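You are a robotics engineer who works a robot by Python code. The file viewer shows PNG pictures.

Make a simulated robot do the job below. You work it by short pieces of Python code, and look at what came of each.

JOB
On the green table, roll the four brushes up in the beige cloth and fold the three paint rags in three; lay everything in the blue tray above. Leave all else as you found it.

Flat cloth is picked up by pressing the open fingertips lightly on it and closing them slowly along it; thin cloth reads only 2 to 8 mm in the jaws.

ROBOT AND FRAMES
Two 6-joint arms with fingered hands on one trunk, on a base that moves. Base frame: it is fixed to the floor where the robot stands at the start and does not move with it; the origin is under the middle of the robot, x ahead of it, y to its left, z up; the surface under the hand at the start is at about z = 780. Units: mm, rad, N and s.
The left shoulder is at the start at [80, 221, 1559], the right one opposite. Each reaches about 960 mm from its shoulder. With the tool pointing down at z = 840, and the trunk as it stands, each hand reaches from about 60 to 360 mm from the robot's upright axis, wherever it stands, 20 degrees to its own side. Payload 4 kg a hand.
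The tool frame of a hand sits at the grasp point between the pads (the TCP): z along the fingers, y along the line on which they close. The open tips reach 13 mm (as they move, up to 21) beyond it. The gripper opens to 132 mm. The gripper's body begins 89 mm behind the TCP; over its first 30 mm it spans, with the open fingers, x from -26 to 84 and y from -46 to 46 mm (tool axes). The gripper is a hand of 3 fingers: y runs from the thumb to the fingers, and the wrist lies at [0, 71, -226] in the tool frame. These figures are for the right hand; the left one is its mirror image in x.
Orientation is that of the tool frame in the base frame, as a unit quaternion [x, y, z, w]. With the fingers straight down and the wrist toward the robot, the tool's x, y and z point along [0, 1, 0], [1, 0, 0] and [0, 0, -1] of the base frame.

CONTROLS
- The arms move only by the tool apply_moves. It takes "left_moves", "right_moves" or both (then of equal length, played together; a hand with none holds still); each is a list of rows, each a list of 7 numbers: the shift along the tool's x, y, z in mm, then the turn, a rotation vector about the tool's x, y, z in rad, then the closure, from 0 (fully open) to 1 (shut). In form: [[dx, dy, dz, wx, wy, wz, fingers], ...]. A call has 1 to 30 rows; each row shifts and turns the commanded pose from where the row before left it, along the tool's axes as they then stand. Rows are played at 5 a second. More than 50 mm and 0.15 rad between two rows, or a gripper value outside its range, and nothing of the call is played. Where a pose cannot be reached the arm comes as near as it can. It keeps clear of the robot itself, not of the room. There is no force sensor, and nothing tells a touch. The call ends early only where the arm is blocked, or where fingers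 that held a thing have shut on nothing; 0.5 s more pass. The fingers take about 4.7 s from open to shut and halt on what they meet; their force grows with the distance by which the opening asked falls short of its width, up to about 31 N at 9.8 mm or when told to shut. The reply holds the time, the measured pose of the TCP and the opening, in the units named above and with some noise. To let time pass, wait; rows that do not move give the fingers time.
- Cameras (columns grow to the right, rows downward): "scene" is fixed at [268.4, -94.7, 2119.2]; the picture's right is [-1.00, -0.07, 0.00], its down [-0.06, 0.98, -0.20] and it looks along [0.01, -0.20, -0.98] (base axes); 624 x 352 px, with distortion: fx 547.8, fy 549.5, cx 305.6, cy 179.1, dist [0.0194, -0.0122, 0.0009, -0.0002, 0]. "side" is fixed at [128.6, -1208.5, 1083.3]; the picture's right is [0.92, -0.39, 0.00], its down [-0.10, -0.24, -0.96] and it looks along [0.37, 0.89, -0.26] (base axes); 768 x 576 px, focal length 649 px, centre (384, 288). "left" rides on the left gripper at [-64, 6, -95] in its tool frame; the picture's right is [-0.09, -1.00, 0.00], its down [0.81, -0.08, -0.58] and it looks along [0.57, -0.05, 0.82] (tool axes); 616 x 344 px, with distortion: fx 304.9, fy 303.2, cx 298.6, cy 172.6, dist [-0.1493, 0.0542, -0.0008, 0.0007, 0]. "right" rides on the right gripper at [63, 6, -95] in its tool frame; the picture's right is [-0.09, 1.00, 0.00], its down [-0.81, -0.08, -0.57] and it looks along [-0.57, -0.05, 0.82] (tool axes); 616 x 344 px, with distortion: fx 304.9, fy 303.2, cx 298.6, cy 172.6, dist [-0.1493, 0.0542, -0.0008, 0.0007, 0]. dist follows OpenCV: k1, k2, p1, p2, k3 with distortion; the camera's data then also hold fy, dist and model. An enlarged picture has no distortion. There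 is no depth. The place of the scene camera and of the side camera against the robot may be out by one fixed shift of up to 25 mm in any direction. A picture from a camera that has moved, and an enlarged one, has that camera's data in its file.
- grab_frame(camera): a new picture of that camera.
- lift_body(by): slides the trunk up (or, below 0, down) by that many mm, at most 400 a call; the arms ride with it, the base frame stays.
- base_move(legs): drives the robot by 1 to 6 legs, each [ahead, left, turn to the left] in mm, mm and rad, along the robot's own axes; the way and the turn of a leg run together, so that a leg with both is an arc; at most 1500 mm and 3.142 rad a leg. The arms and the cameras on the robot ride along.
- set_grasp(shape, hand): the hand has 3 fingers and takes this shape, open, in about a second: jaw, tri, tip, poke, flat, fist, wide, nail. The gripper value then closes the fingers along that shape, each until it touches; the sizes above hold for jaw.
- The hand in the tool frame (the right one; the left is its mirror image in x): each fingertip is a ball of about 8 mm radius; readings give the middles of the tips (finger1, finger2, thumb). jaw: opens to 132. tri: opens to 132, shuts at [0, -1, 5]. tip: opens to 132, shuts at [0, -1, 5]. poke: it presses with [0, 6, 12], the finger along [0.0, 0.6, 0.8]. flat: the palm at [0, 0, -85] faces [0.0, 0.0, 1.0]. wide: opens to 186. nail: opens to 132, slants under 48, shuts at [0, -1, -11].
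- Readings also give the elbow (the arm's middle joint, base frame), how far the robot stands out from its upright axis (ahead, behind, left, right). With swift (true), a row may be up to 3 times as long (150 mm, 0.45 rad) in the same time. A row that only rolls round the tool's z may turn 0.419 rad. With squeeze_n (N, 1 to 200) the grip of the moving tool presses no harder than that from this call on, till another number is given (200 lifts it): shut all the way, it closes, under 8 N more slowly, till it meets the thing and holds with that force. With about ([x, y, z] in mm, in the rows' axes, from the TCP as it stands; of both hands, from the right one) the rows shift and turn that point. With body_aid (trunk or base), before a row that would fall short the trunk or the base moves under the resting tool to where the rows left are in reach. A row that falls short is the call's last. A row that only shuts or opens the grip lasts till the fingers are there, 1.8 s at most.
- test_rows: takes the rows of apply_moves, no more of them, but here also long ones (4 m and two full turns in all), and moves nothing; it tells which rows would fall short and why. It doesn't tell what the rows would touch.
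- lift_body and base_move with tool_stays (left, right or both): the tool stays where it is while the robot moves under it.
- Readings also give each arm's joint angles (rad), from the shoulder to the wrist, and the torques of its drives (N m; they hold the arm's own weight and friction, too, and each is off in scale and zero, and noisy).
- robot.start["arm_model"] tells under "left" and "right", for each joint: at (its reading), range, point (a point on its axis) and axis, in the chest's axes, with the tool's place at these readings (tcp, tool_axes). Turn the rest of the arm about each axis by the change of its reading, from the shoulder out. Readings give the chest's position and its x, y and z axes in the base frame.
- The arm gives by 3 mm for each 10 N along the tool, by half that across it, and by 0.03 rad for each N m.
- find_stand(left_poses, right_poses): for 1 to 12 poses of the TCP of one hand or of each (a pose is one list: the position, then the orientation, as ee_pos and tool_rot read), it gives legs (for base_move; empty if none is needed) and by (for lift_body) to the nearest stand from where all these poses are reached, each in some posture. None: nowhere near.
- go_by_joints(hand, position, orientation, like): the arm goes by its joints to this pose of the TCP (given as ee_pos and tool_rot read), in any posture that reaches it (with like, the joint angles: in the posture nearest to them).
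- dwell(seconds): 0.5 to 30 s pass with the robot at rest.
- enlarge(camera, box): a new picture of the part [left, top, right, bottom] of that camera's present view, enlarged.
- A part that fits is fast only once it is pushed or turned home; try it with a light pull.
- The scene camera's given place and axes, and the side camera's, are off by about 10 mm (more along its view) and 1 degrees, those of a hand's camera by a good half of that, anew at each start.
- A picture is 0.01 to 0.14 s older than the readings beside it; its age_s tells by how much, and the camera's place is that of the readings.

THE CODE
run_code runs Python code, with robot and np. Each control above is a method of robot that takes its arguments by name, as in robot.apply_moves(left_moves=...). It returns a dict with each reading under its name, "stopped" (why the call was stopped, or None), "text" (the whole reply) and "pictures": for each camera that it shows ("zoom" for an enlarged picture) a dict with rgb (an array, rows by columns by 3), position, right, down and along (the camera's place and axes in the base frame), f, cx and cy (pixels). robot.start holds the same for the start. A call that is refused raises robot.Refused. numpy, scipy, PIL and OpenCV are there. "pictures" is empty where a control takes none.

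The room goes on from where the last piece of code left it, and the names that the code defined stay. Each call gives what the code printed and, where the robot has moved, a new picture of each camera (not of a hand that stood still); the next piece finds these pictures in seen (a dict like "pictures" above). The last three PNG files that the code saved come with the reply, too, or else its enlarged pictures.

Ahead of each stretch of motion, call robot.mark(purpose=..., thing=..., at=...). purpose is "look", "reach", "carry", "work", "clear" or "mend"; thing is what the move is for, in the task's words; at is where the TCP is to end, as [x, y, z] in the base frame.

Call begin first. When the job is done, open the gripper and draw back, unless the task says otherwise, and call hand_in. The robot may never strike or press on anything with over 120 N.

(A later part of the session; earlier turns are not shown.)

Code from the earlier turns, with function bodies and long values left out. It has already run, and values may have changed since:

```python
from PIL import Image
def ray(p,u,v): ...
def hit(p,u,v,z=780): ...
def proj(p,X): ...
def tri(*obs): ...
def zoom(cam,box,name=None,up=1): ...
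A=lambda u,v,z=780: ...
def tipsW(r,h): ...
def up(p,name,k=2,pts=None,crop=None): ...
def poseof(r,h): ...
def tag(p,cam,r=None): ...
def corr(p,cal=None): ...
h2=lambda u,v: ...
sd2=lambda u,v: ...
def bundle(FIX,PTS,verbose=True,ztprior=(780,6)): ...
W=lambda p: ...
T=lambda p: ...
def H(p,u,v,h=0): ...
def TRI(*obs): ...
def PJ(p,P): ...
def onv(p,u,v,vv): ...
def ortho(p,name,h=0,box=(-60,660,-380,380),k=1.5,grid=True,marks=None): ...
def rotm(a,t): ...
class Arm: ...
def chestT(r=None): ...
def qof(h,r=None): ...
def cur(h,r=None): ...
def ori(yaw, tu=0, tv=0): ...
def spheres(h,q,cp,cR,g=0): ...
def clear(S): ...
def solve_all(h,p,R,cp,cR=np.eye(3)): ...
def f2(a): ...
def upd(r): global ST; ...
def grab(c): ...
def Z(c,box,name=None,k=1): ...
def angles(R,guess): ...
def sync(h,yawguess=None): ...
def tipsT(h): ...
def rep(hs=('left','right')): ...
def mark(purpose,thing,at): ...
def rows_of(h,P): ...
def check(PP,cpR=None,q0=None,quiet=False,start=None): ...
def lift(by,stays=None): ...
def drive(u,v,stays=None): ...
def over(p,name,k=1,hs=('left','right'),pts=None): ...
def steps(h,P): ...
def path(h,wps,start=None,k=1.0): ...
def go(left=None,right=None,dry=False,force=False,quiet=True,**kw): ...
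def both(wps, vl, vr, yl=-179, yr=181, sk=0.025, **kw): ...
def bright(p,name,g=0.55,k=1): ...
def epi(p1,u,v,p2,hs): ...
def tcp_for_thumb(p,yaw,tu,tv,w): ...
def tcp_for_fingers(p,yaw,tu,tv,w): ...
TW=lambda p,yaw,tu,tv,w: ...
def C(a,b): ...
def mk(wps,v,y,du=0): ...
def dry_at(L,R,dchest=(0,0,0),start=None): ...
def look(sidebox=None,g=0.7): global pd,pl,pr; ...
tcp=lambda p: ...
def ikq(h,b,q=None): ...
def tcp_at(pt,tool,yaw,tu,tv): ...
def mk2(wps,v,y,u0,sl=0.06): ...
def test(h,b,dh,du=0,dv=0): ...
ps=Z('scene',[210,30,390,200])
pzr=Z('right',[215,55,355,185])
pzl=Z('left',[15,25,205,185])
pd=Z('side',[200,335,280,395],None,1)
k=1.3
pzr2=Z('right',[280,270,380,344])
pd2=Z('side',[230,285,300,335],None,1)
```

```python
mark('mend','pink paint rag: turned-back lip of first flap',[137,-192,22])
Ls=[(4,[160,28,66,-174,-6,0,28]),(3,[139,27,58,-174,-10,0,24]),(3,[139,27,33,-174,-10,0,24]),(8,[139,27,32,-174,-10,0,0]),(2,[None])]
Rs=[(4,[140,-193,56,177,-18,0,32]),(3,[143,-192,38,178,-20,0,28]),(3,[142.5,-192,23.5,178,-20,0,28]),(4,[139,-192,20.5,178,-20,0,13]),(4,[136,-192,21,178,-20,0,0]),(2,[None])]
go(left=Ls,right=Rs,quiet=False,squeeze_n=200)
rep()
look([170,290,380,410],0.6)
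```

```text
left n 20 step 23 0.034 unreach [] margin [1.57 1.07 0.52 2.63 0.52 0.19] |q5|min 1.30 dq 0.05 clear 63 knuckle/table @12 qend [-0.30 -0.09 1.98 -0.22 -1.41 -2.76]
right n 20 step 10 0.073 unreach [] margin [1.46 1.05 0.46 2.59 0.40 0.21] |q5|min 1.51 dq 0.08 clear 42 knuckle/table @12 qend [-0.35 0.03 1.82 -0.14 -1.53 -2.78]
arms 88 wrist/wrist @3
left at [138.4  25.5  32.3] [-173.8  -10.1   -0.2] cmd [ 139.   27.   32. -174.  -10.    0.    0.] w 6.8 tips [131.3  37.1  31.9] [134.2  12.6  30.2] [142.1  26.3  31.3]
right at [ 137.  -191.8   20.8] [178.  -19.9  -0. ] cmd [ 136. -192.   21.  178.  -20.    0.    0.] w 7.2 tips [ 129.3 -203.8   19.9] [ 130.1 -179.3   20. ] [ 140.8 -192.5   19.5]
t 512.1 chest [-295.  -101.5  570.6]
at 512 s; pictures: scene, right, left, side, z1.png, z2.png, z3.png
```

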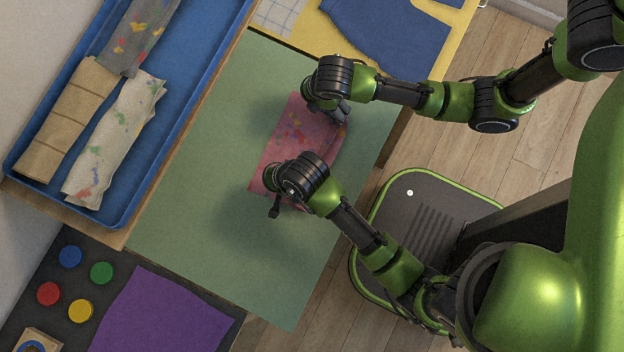

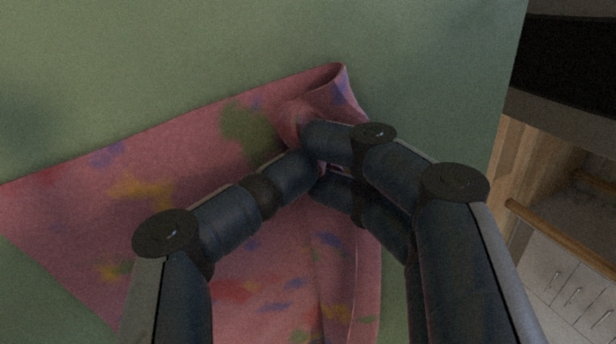

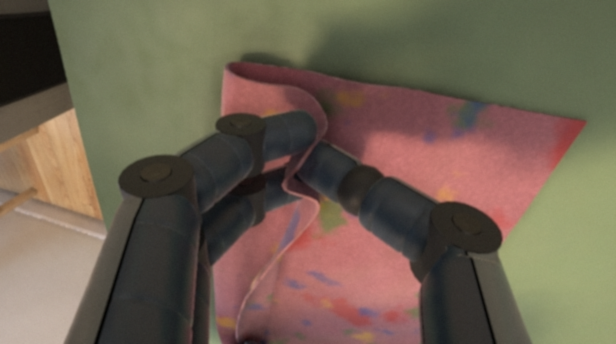

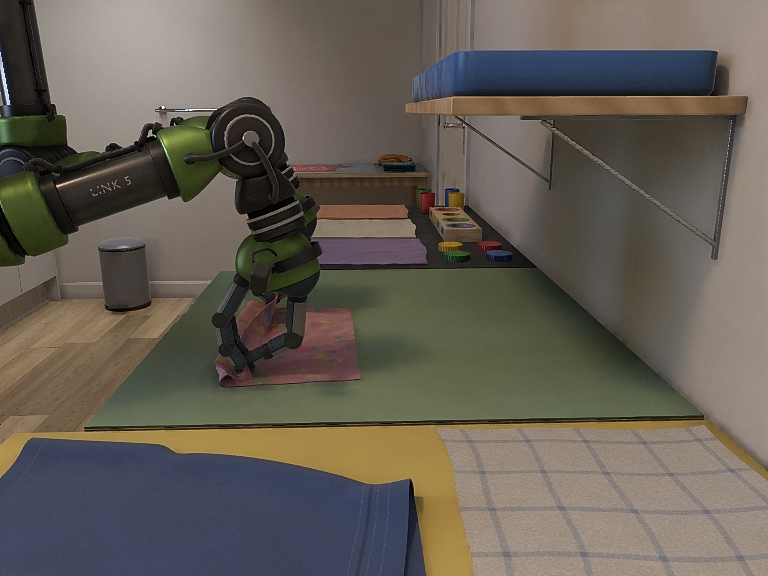

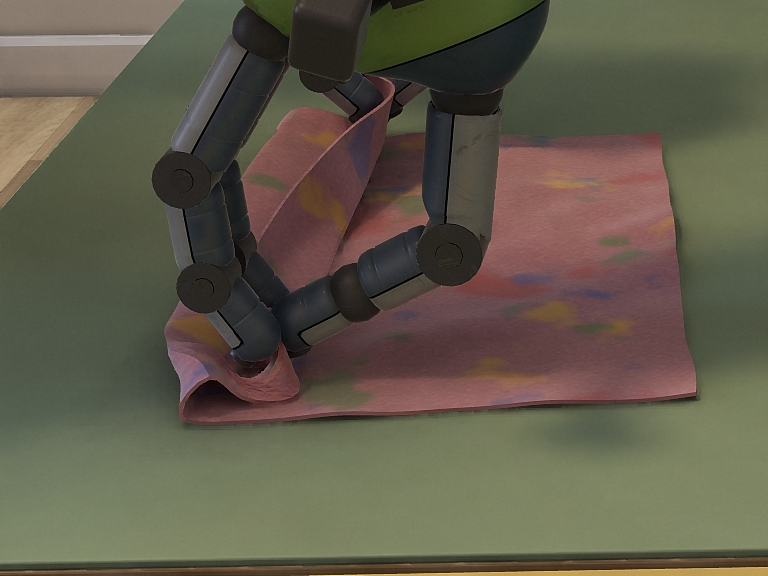

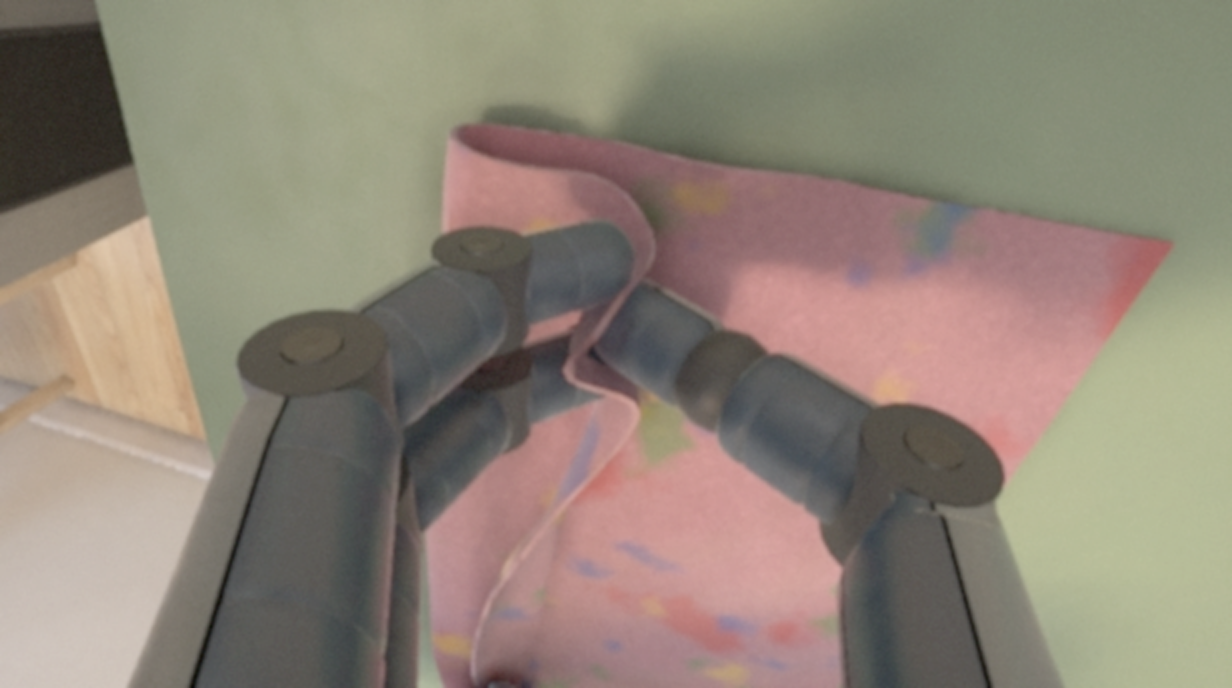

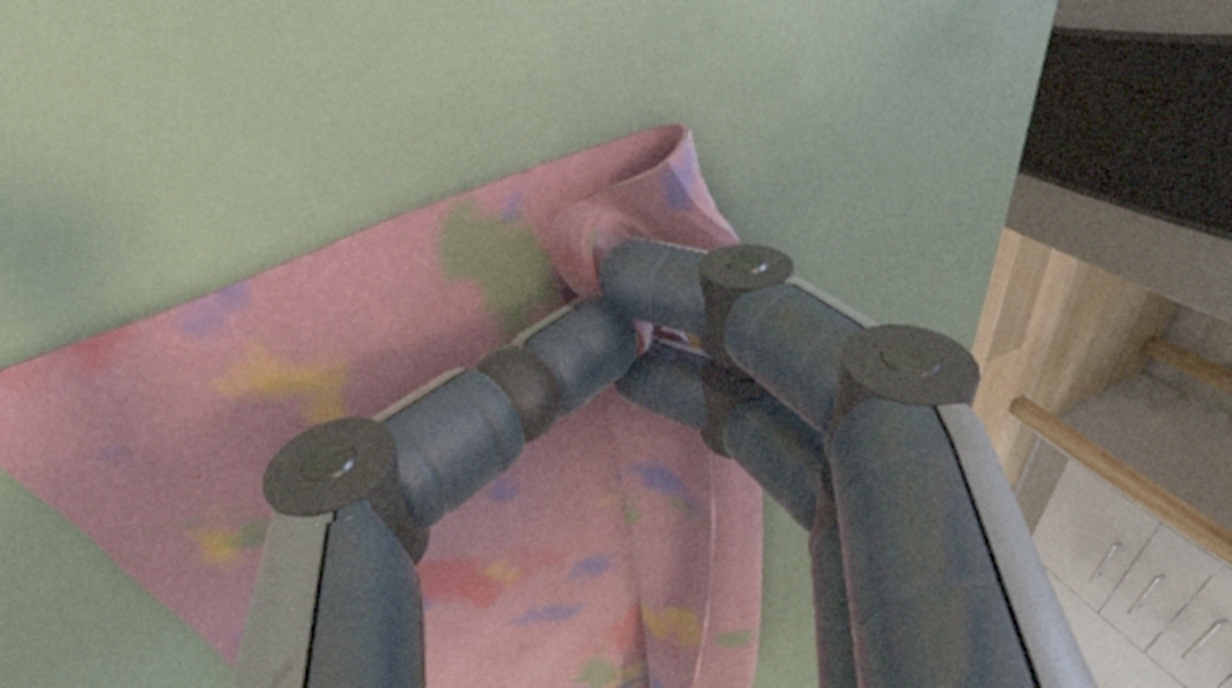

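```python
go(left=[(6,[140,39,48,-174,-18,0,0])],right=[(6,[146,-204,45,178,-22,0,0])],quiet=False)
rep()
look([170,290,380,410],0.6)
ps=Z('scene',[210,30,390,200]);ortho(ps,'z2.png',h=25,box=(0,320,-280,80),k=2.2)
```

```text
left n 6 step 5 0.034 unreach [] margin [1.57 1.07 0.59 2.65 0.42 0.16] |q5|min 1.43 dq 0.04 clear 64 knuckle/table @0 qend [-0.24 0.00 1.94 -0.16 -1.59 -2.84]
right n 6 step 7 0.008 unreach [] margin [1.52 1.19 0.73 2.73 0.38 0.17] |q5|min 1.54 dq 0.02 clear 45 knuckle/table @0 qend [-0.30 0.08 1.84 -0.11 -1.62 -2.83]
arms 91 wrist/wrist @0
left at [139.5  37.3  48.1] [-173.9  -17.9   -0.2] cmd [ 140.   39.   48. -174.  -18.    0.    0.] w 6.8 tips [132.4  49.   48.7] [134.9  24.4  46.6] [142.9  38.1  46.6]
right at [ 146.4 -203.7   44.9] [177.8 -21.7   0.5] cmd [ 146. -204.   45.  178.  -22.    0.    0.] w 7.2 tips [ 138.6 -215.6   44.1] [ 140.6 -191.7   43.9] [ 150.1 -204.3   43.5]
t 513.8 chest [-294.9 -101.5  570.6]
at 514 s; pictures: scene, right, left, side, z1.png, z3.png, z2.png
```

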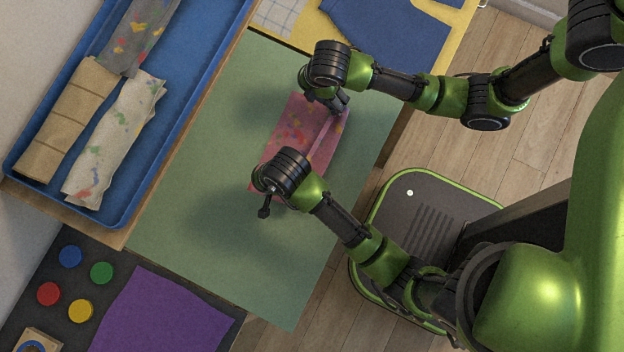

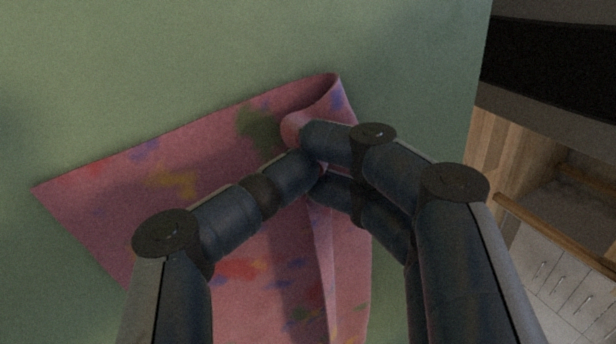

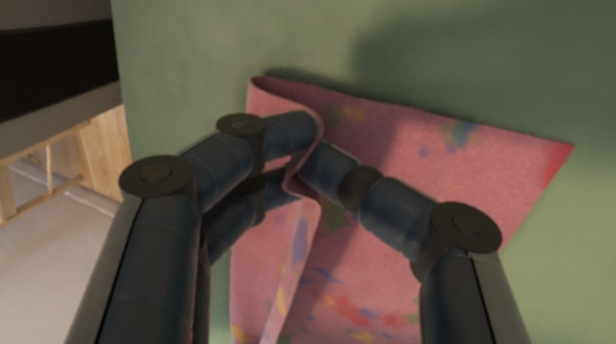

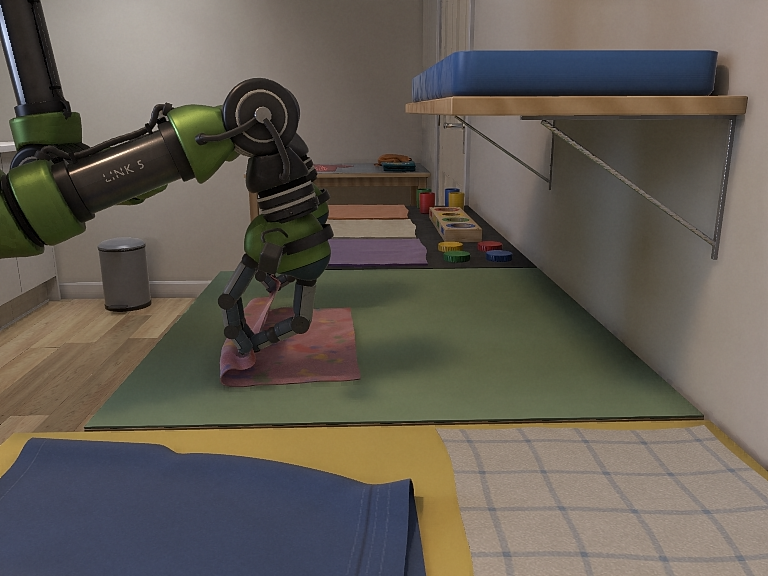

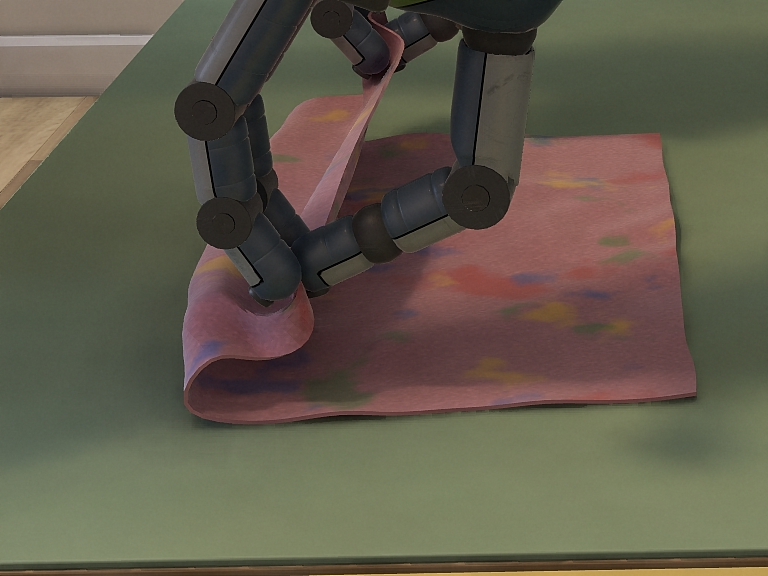

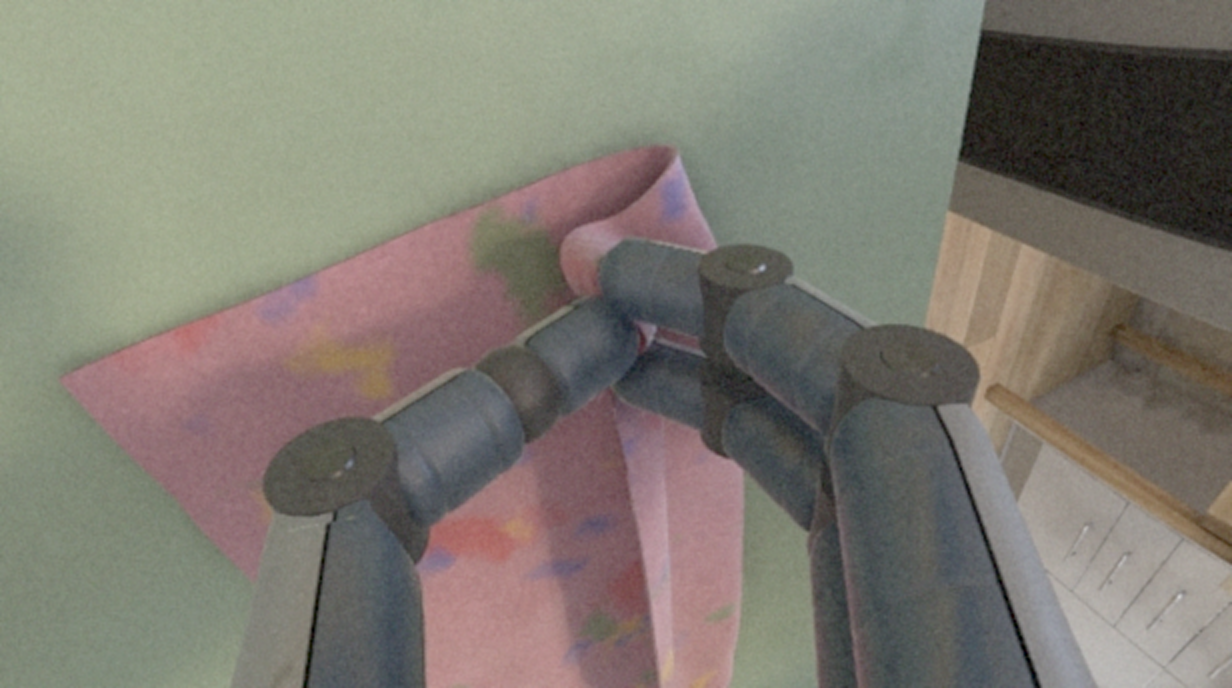

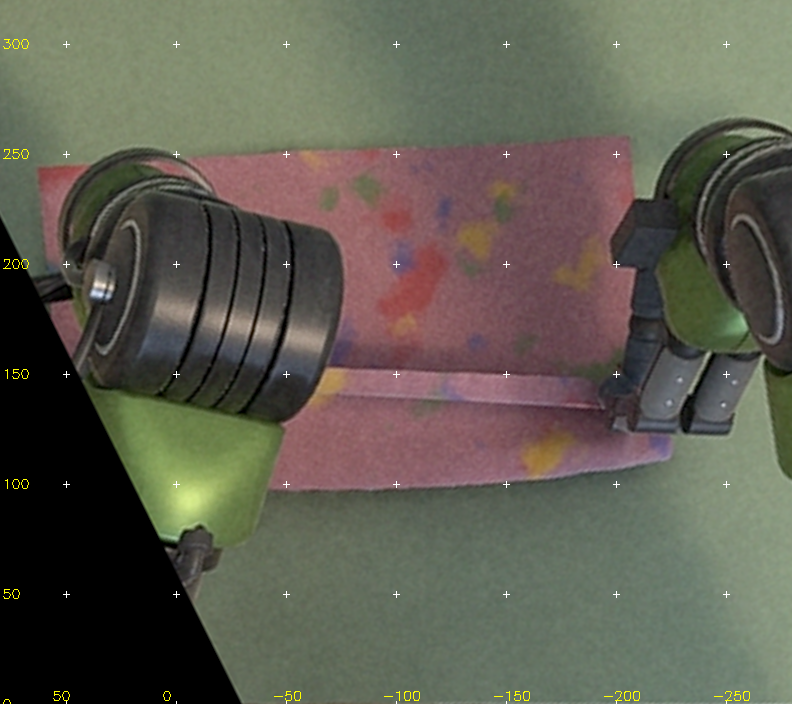

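```python
go(left=[(4,[152,38,28,-174,-28,0,0])],right=[(4,[157,-204,28,178,-28,0,0])])
mark('clear','pink paint rag: let go of first flap',[235,-85,58])
Ls=mk([(4,[156,27,-16,17]),(4,[172,24,-6,39]),(3,[190,23,-2,56]),(3,[210,24,0,56]),(3,[224,44,0,48]),(2,[232,58,0,36])],38,-175)
Rs=mk([(4,[160,27,-16,17]),(4,[175,24,-6,39]),(3,[193,23,-2,56]),(3,[215,24,0,56]),(3,[231,44,0,48]),(2,[242,58,0,36])],-204,179)
Rs[-1][1][1]=-190;Rs[-2][1][1]=-197
go(left=Ls,right=Rs,quiet=False)
rep()
look([170,290,380,410],0.6)
ps=Z('scene',[210,30,390,200]);ortho(ps,'z2.png',h=5,box=(0,320,-280,80),k=2.2)
```

```text
left n 19 step 10 0.069 unreach [] margin [1.62 1.09 0.64 2.63 0.37 0.14] |q5|min 1.18 dq 0.06 clear 45 knuckle/table @0 qend [-0.23 0.05 1.89 -0.21 -1.27 -2.83]
right n 19 step 12 0.069 unreach [] margin [1.54 1.12 0.68 2.63 0.38 0.15] |q5|min 1.18 dq 0.06 clear 44 knuckle/table @0 qend [-0.33 0.11 1.82 -0.23 -1.26 -2.80]
arms 97 wrist/wrist @18
left at [231.9  37.1  58.4] [-175.1   -0.2   -0.4] cmd [ 232.   38.   58. -175.    0.    0.   36.] w 35.6 tips [205.2  46.6  53.7] [206.7  22.6  54.3] [258.8  39.4  53.5]
right at [ 242.  -190.6   57.5] [178.8   0.2   0.3] cmd [ 242. -190.   58.  179.    0.    0.   36.] w 35.8 tips [ 216.8 -201.1   52.6] [ 217.8 -177.8   52.2] [ 268.1 -191.3   54.4]
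t 519.7 chest [-294.6 -101.5  570.6]
at 520 s; pictures: scene, right, left, side, z1.png, z3.png, z2.png
```

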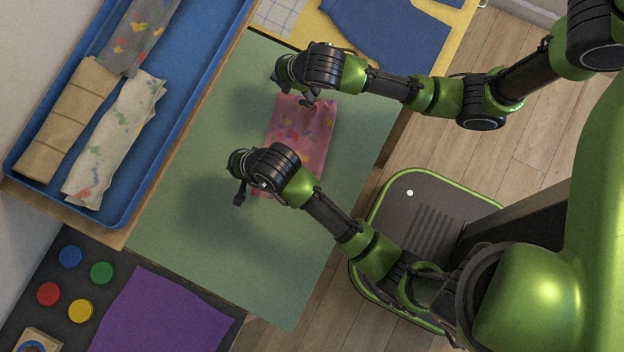

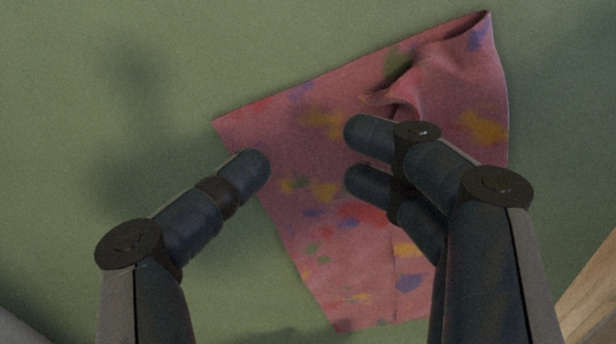

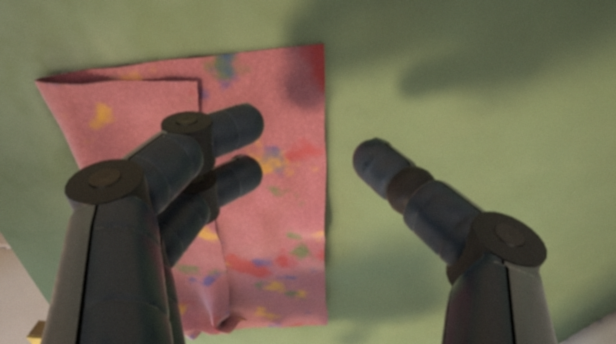

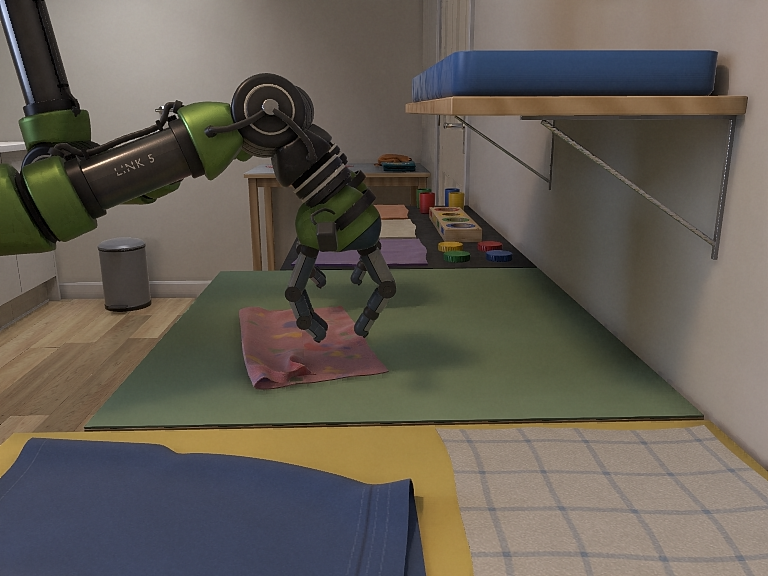

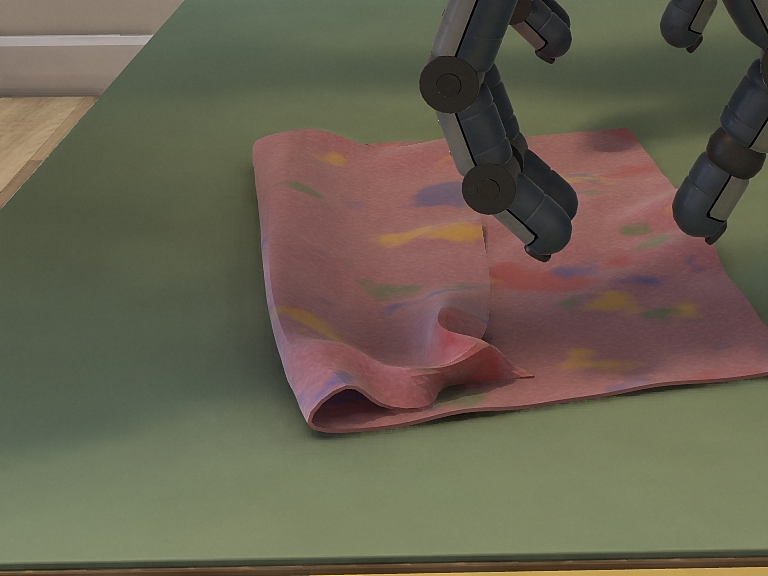

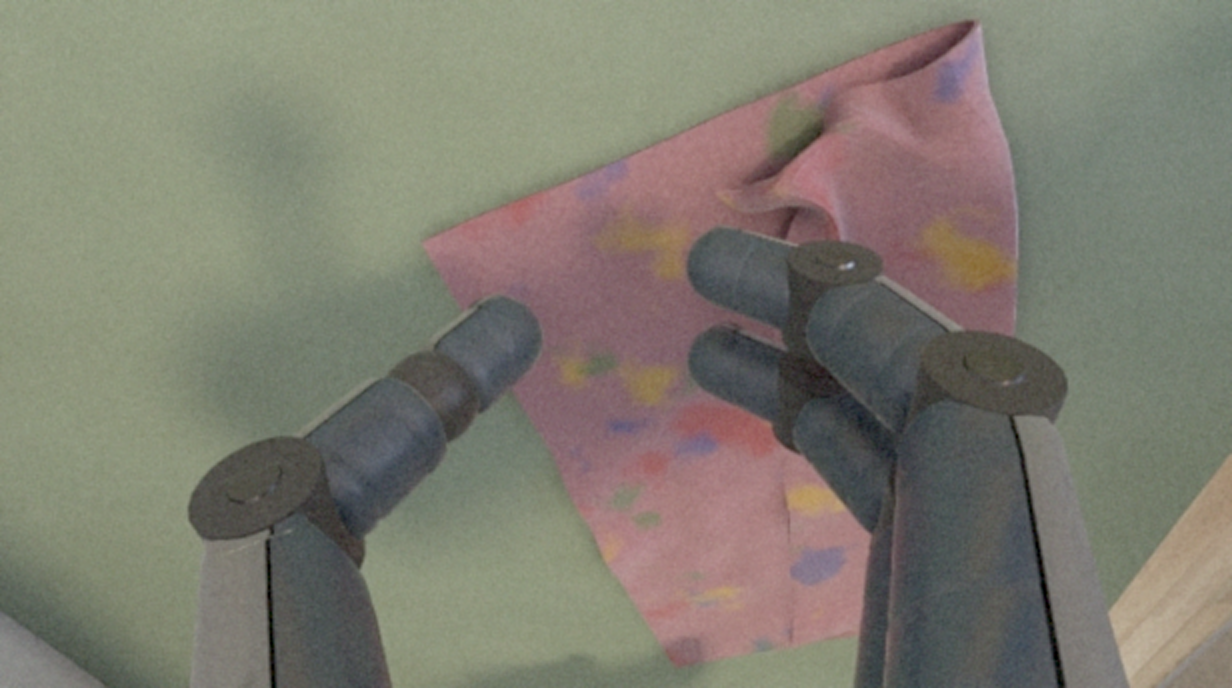

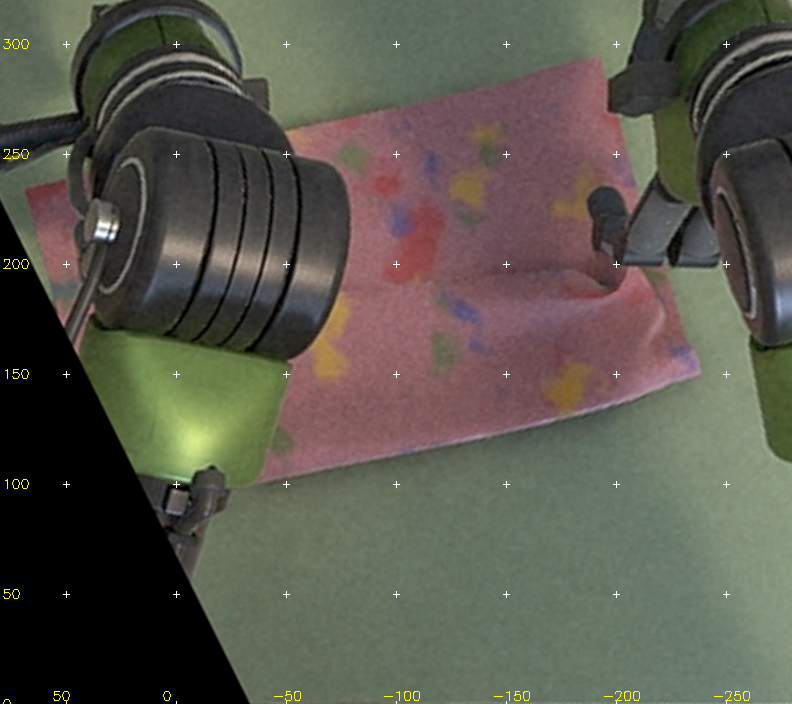

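```python
pl=grab('left');pr=grab('right')
a=ortho(pl,None,h=3,box=(60,320,-120,100),k=2.3);b=ortho(pr,None,h=3,box=(60,320,-280,-60),k=2.3)
Image.fromarray(np.hstack([a,b])).save('z1.png')
pd=Z('side',[240,345,330,400],None,1);bright(pd,'z2.png',0.6,1.3)
print('far R',H(pr,211.5,122,2),'far L',H(pl,324,43,2),'flapL',H(pl,200,79,6),'foldL',H(pl,36,81,10),'foldR',H(pr,488,11,8))
print([H(pr,x/2,y/2,2) for x,y in[(445,285),(510,390),(560,485)]],[H(pl,326,y,2) for y in(80,120,200)])
```

```text
far R [ 295.1 -191.7    2. ] far L [234.   69.6   2. ] flapL [175.4  43.1   6. ] foldL [87.8 31.6 10. ] foldR [ 150.4 -236.4    8. ]
[array([ 292.2, -177.7,    2. ]), array([ 281.1, -135.5,    2. ]), array([271.9, -86.9,   2. ])] [array([238.9,  51.5,   2. ]), array([243.8,  29.1,   2. ]), array([256.6, -27.9,   2. ])]
at 520 s; pictures: z1.png, z2.png
```

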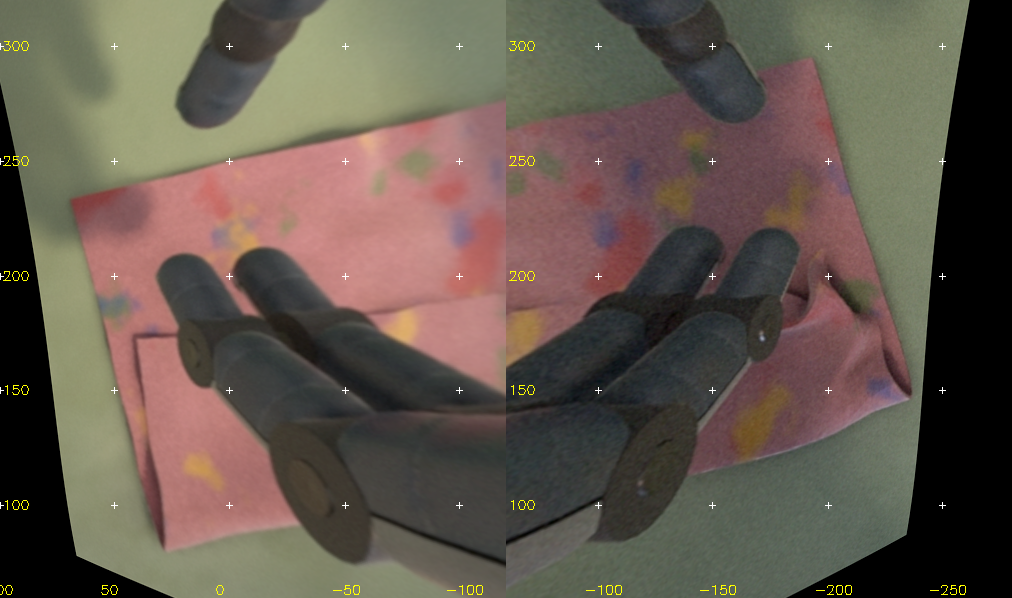

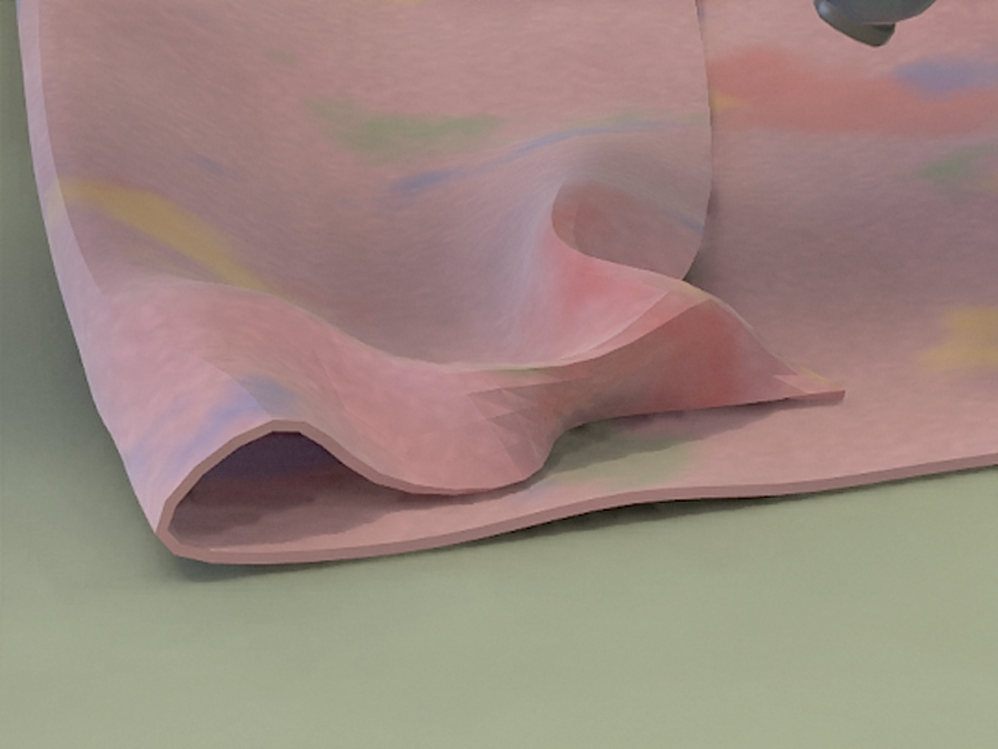

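```python
ax=np.array([0.974,0.227]);EL=np.array([240.4,42.3]);ER=np.array([288.6,-164.4])
def mk3(wps,E,y): return [(n,[*(E+w[0]*ax),w[1],y,w[2],0,w[3]]) for n,w in wps]
for y in(181,184,187,190): print(y,f2(ikq('right',[276,-167,12,y,0,0,30])[2]),f2(ikq('right',[195,-187,32,y,33,0,0])[2]),f2(ikq('right',[250,-173,44,y,33,0,0])[2]))
P=[(4,[-13,34,0,30]),(3,[-13,12.3,0,30]),(10,[-19,9.8,0,0]),(3,[-19,9.8,0,0])]
go(left=mk3(P,EL,-167),right=mk3(P,ER,186),dry=True)
```

```text
181 [1.52 1.34 0.99 2.63 0.90 0.22] [1.34 0.85 0.63 1.92 1.39 0.86] [1.39 0.99 0.72 2.03 1.39 0.73]
184 [1.53 1.34 0.99 2.67 0.92 0.16] [1.36 0.84 0.63 1.96 1.43 0.78] [1.40 0.99 0.72 2.08 1.43 0.65]
187 [1.54 1.34 0.98 2.71 0.93 0.09] [1.37 0.84 0.63 2.02 1.47 0.69] [1.41 0.98 0.72 2.14 1.46 0.55]
190 [1.54 1.33 0.98 2.76 0.93 0.03] [1.38 0.83 0.62 2.08 1.50 0.59] [1.42 0.98 0.71 2.21 1.48 0.45]
left n 20 step 9 0.048 unreach [] margin [1.61 1.16 0.69 2.53 0.74 0.20] |q5|min 1.18 dq 0.06 clear 48 knuckle/table @16 qend [-0.26 0.01 1.79 -0.33 -1.18 -2.63]
right n 20 step 16 0.042 unreach [] margin [1.53 1.27 0.77 2.64 0.76 0.10] |q5|min 1.08 dq 0.06 clear 48 knuckle/table @16 qend [-0.34 0.17 1.60 -0.16 -1.08 -2.89]
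arms 81 wrist/wrist @3
at 520 s; pictures: none, as the robot has not moved
```

```python
mark('reach','pink paint rag: far edge',[*(EL-13*ax),12])
go(left=mk3(P,EL,-167),right=mk3(P,ER,187),squeeze_n=200)
rep()
look([230,280,420,410],0.6)
```

```text
left at [222.6  35.9  12.6] [-167.3    0.    -0.2] cmd [ 221.9   38.     9.8 -167.     0.     0.     0. ] w 8.6 tips [214.9  46.   10.7] [218.9  22.2  11. ] [226.4  36.2  12.9]
right at [ 271.4 -169.    11.8] [187.    0.2   0.3] cmd [ 270.1 -168.7    9.8  187.     0.     0.     0. ] w 8.0 tips [ 267.5 -181.4    9.6] [ 265.2 -157.7   10.1] [ 276.  -168.3   12.4]
t 525.3 chest [-295.5 -101.4  570.6]
at 525 s; pictures: scene, right, left, side, z1.png, z2.png, z3.png
```

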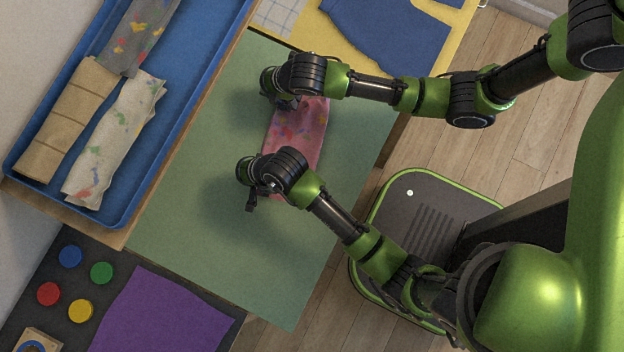

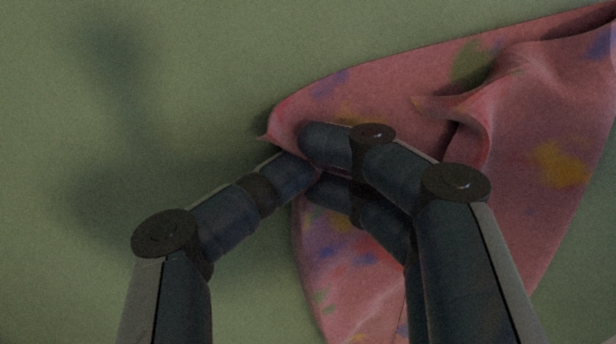

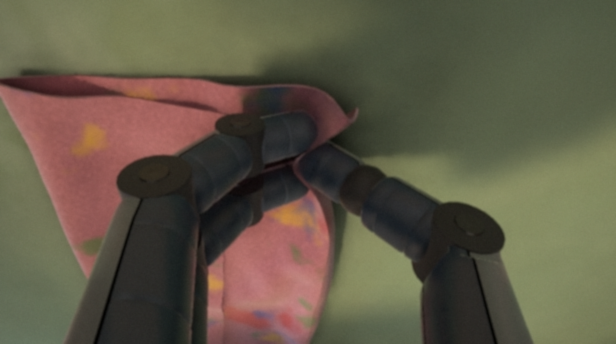

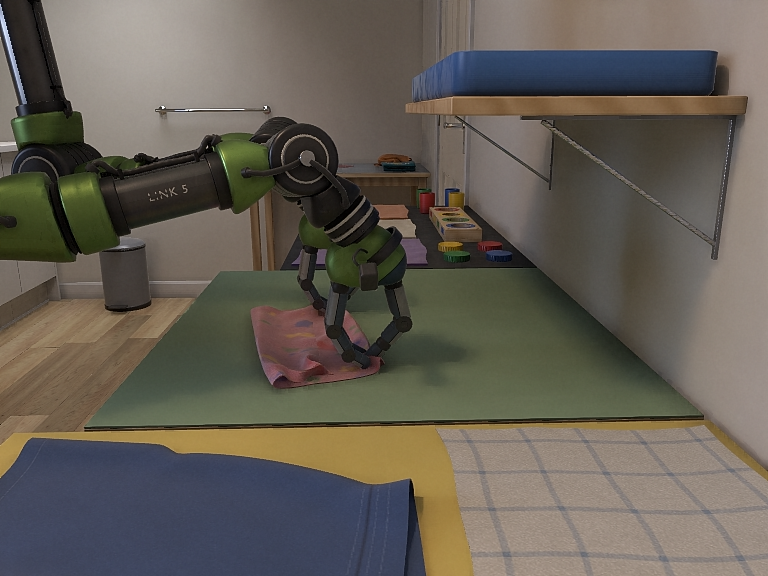

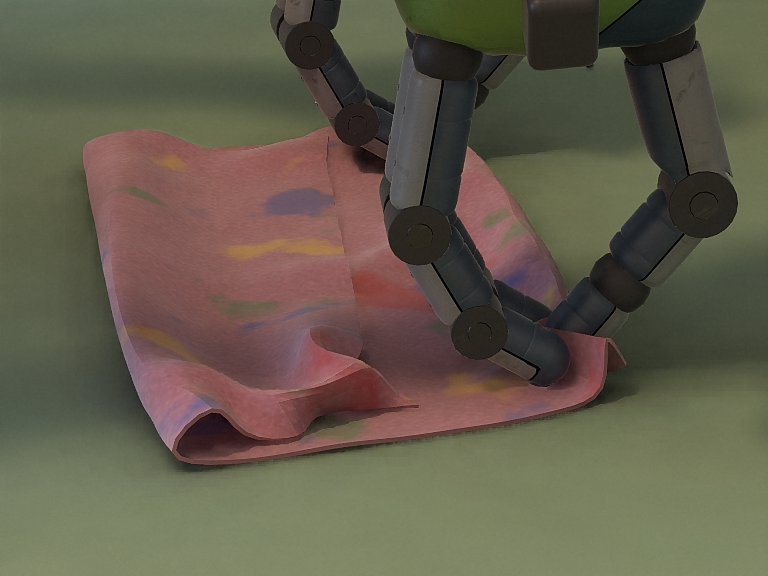

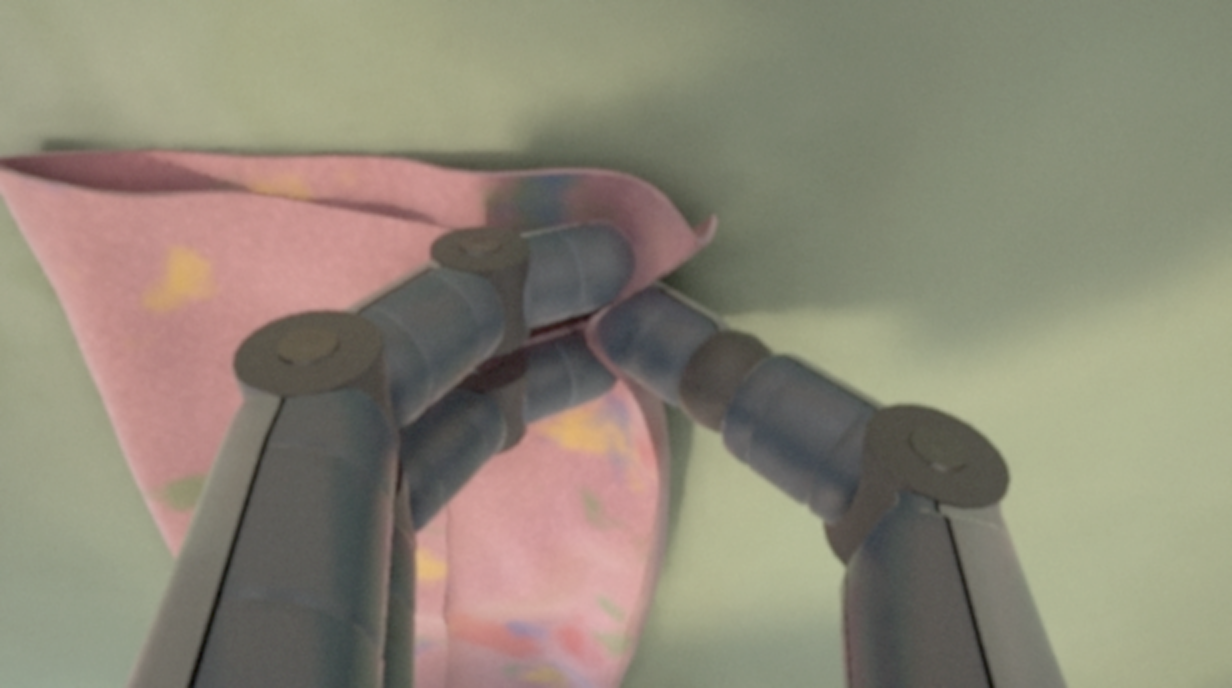

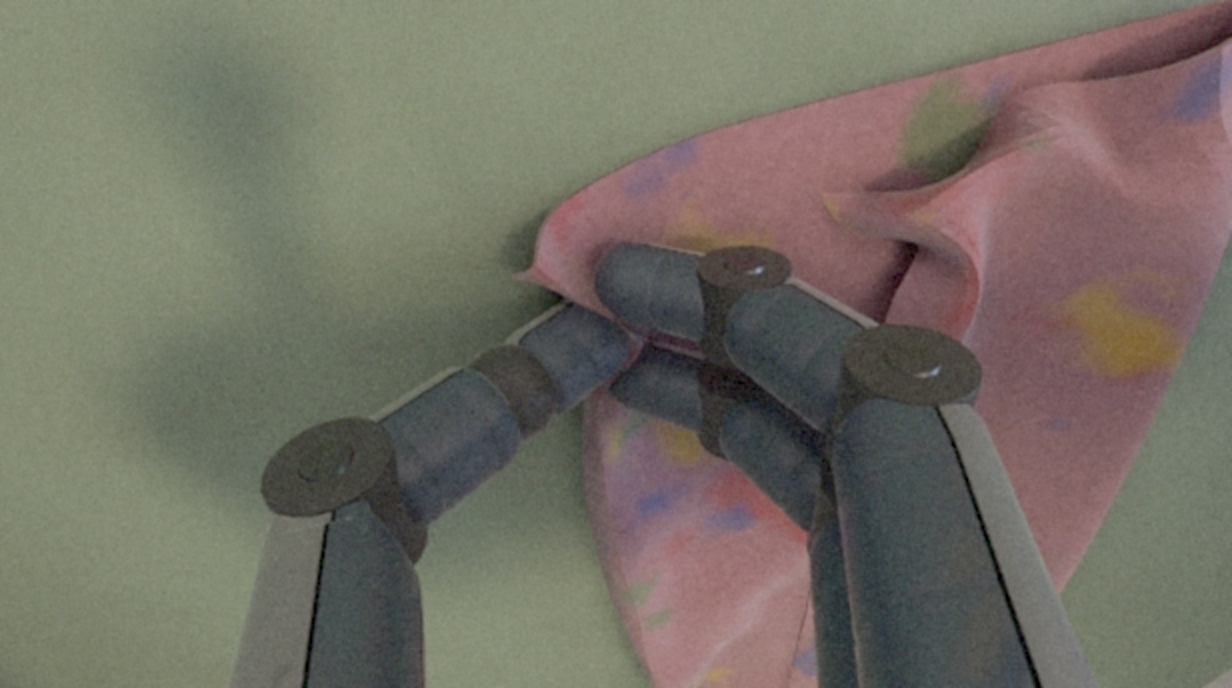

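```python
mark('work','pink paint rag: second fold',[*(EL-93*ax),31])
PL=[(4,[-21,28,18,0]),(4,[-40,41,31,0]),(4,[-70,41,34,0]),(4,[-93,31,32,0])]
PR=[(4,[-22,30,18,0]),(4,[-45,46,31,0]),(4,[-80,47,34,0]),(4,[-107,35,32,0])]
go(left=mk3(PL,EL-[0,1.5],-167),right=mk3(PR,ER+[0,1],187),quiet=False)
rep()
ps=Z('scene',[235,70,365,200])
ortho(ps,'z1.png',h=12,box=(20,320,-280,100),k=2)
pd=Z('side',[220,290,380,410],'z2.png',1)
```

```text
left n 16 step 8 0.104 unreach [] margin [1.32 0.73 0.54 1.79 0.86 0.39] |q5|min 0.70 dq 0.10 clear 42 knuckle/table @15 qend [-0.55 -0.42 2.03 -1.07 -0.78 -1.84]
right n 16 step 10 0.104 unreach [] margin [1.36 0.82 0.59 2.04 0.96 0.10] |q5|min 0.55 dq 0.09 clear 46 knuckle/table @15 qend [-0.51 -0.33 1.97 -0.81 -0.57 -2.34]
arms 82 wrist/wrist @1
left at [149.3  18.4  31.2] [-166.8   32.    -0.2] cmd [ 149.8   19.7   31.  -167.    32.     0.     0. ] w 8.0 tips [143.1  28.7  24.9] [147.1   4.7  28. ] [152.9  19.5  33.2]
right at [ 184.3 -188.    35.1] [187.   32.1   0.2] cmd [ 184.4 -187.7   35.   187.    32.     0.     0. ] w 7.6 tips [ 181.8 -200.7   31. ] [ 180.  -176.7   30.4] [ 187.9 -187.4   38.1]
t 529.0 chest [-296.3 -101.5  570.6]
at 529 s; pictures: scene, right, left, side, z1.png, z2.png
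```

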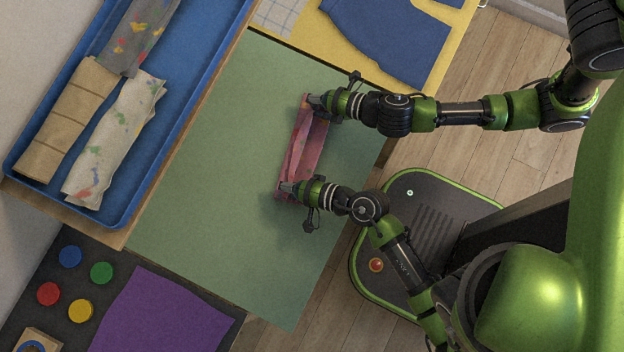

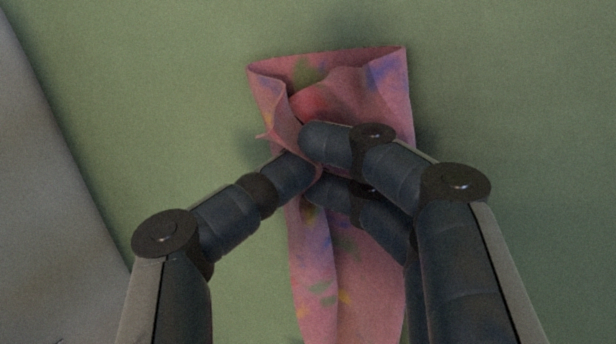

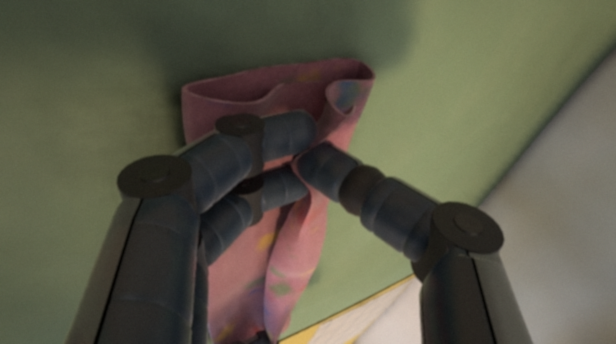

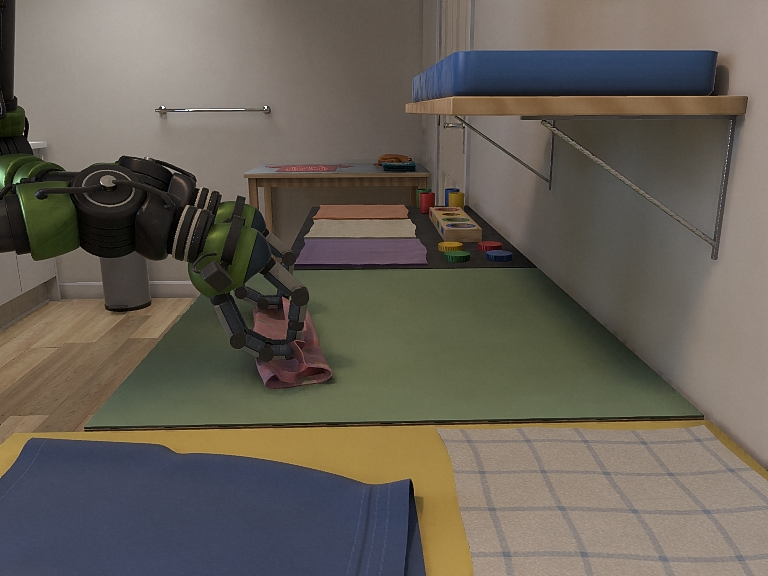

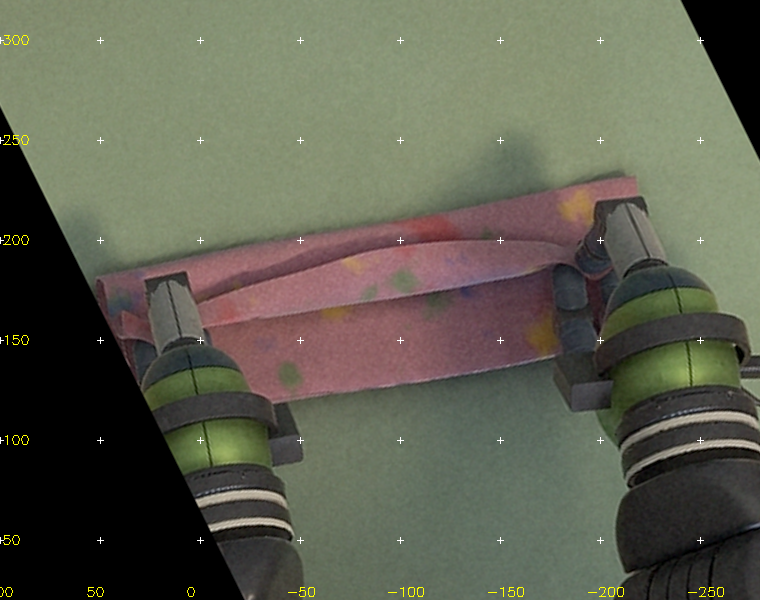

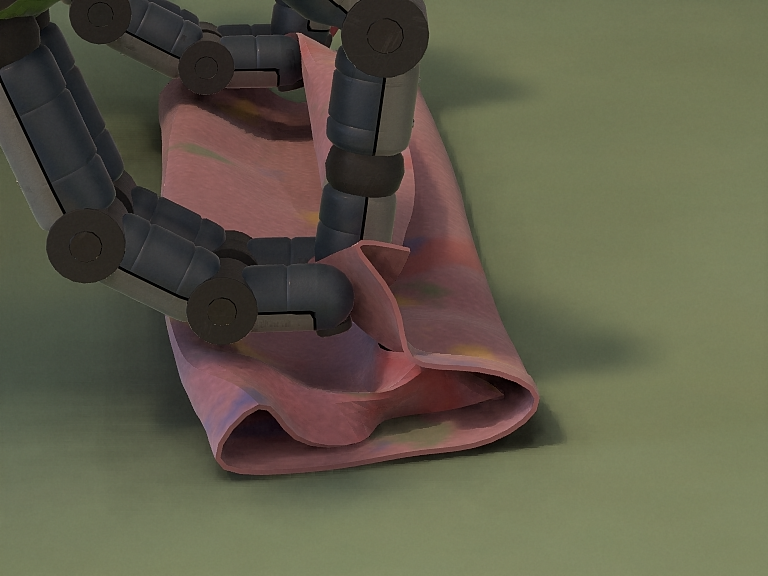

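```python
go(left=mk3([(3,[-99,29,38,0])],EL-[0,1.5],-167),right=mk3([(3,[-114,33,38,0])],ER+[0,1],187))
mark('clear','pink paint rag: let go of second flap',[*(EL-102*ax),38])
PL=[(4,[-101,34,24,17]),(4,[-103,37,10,39]),(4,[-104,39,2,56])]
PR=[(4,[-116,37,24,17]),(4,[-118,40,10,39]),(4,[-119,42,2,56])]
go(left=mk3(PL,EL-[0,1.5],-167),right=mk3(PR,ER+[0,1],187),quiet=False)
rep()
ps=Z('scene',[235,70,365,200])
ortho(ps,'z1.png',h=12,box=(20,320,-280,100),k=2)
pd=Z('side',[220,290,380,410],'z2.png',1)
```

```text
left n 12 step 2 0.080 unreach [] margin [1.27 0.70 0.47 1.62 0.74 0.49] |q5|min 0.77 dq 0.16 clear 35 knuckle/table @0 qend [-0.40 -0.19 2.06 -0.42 -1.27 -2.51]
right n 12 step 1 0.080 unreach [] margin [1.33 0.78 0.54 1.81 0.83 0.11] |q5|min 0.52 dq 0.19 clear 40 knuckle/table @0 qend [-0.37 -0.10 1.99 -0.18 -1.18 -2.89]
arms 81 wrist/wrist @11
left at [138.7  15.8  39.5] [-167.     2.2   -0.3] cmd [ 139.1   17.2   39.  -167.     2.     0.    56. ] w 54.6 tips [101.2  19.6  33.4] [107.8  -4.4  34. ] [174.5  23.5  37.1]
right at [ 172.9 -191.4   41.7] [186.9   2.1   0.1] cmd [ 172.7 -190.4   42.   187.     2.     0.    56. ] w 55.2 tips [ 138.5 -207.2   35.3] [ 135.  -183.4   33.7] [ 209.9 -187.    39.3]
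t 533.1 chest [-295.5 -101.5  570.6]
at 533 s; pictures: scene, right, left, side, z1.png, z2.png
```

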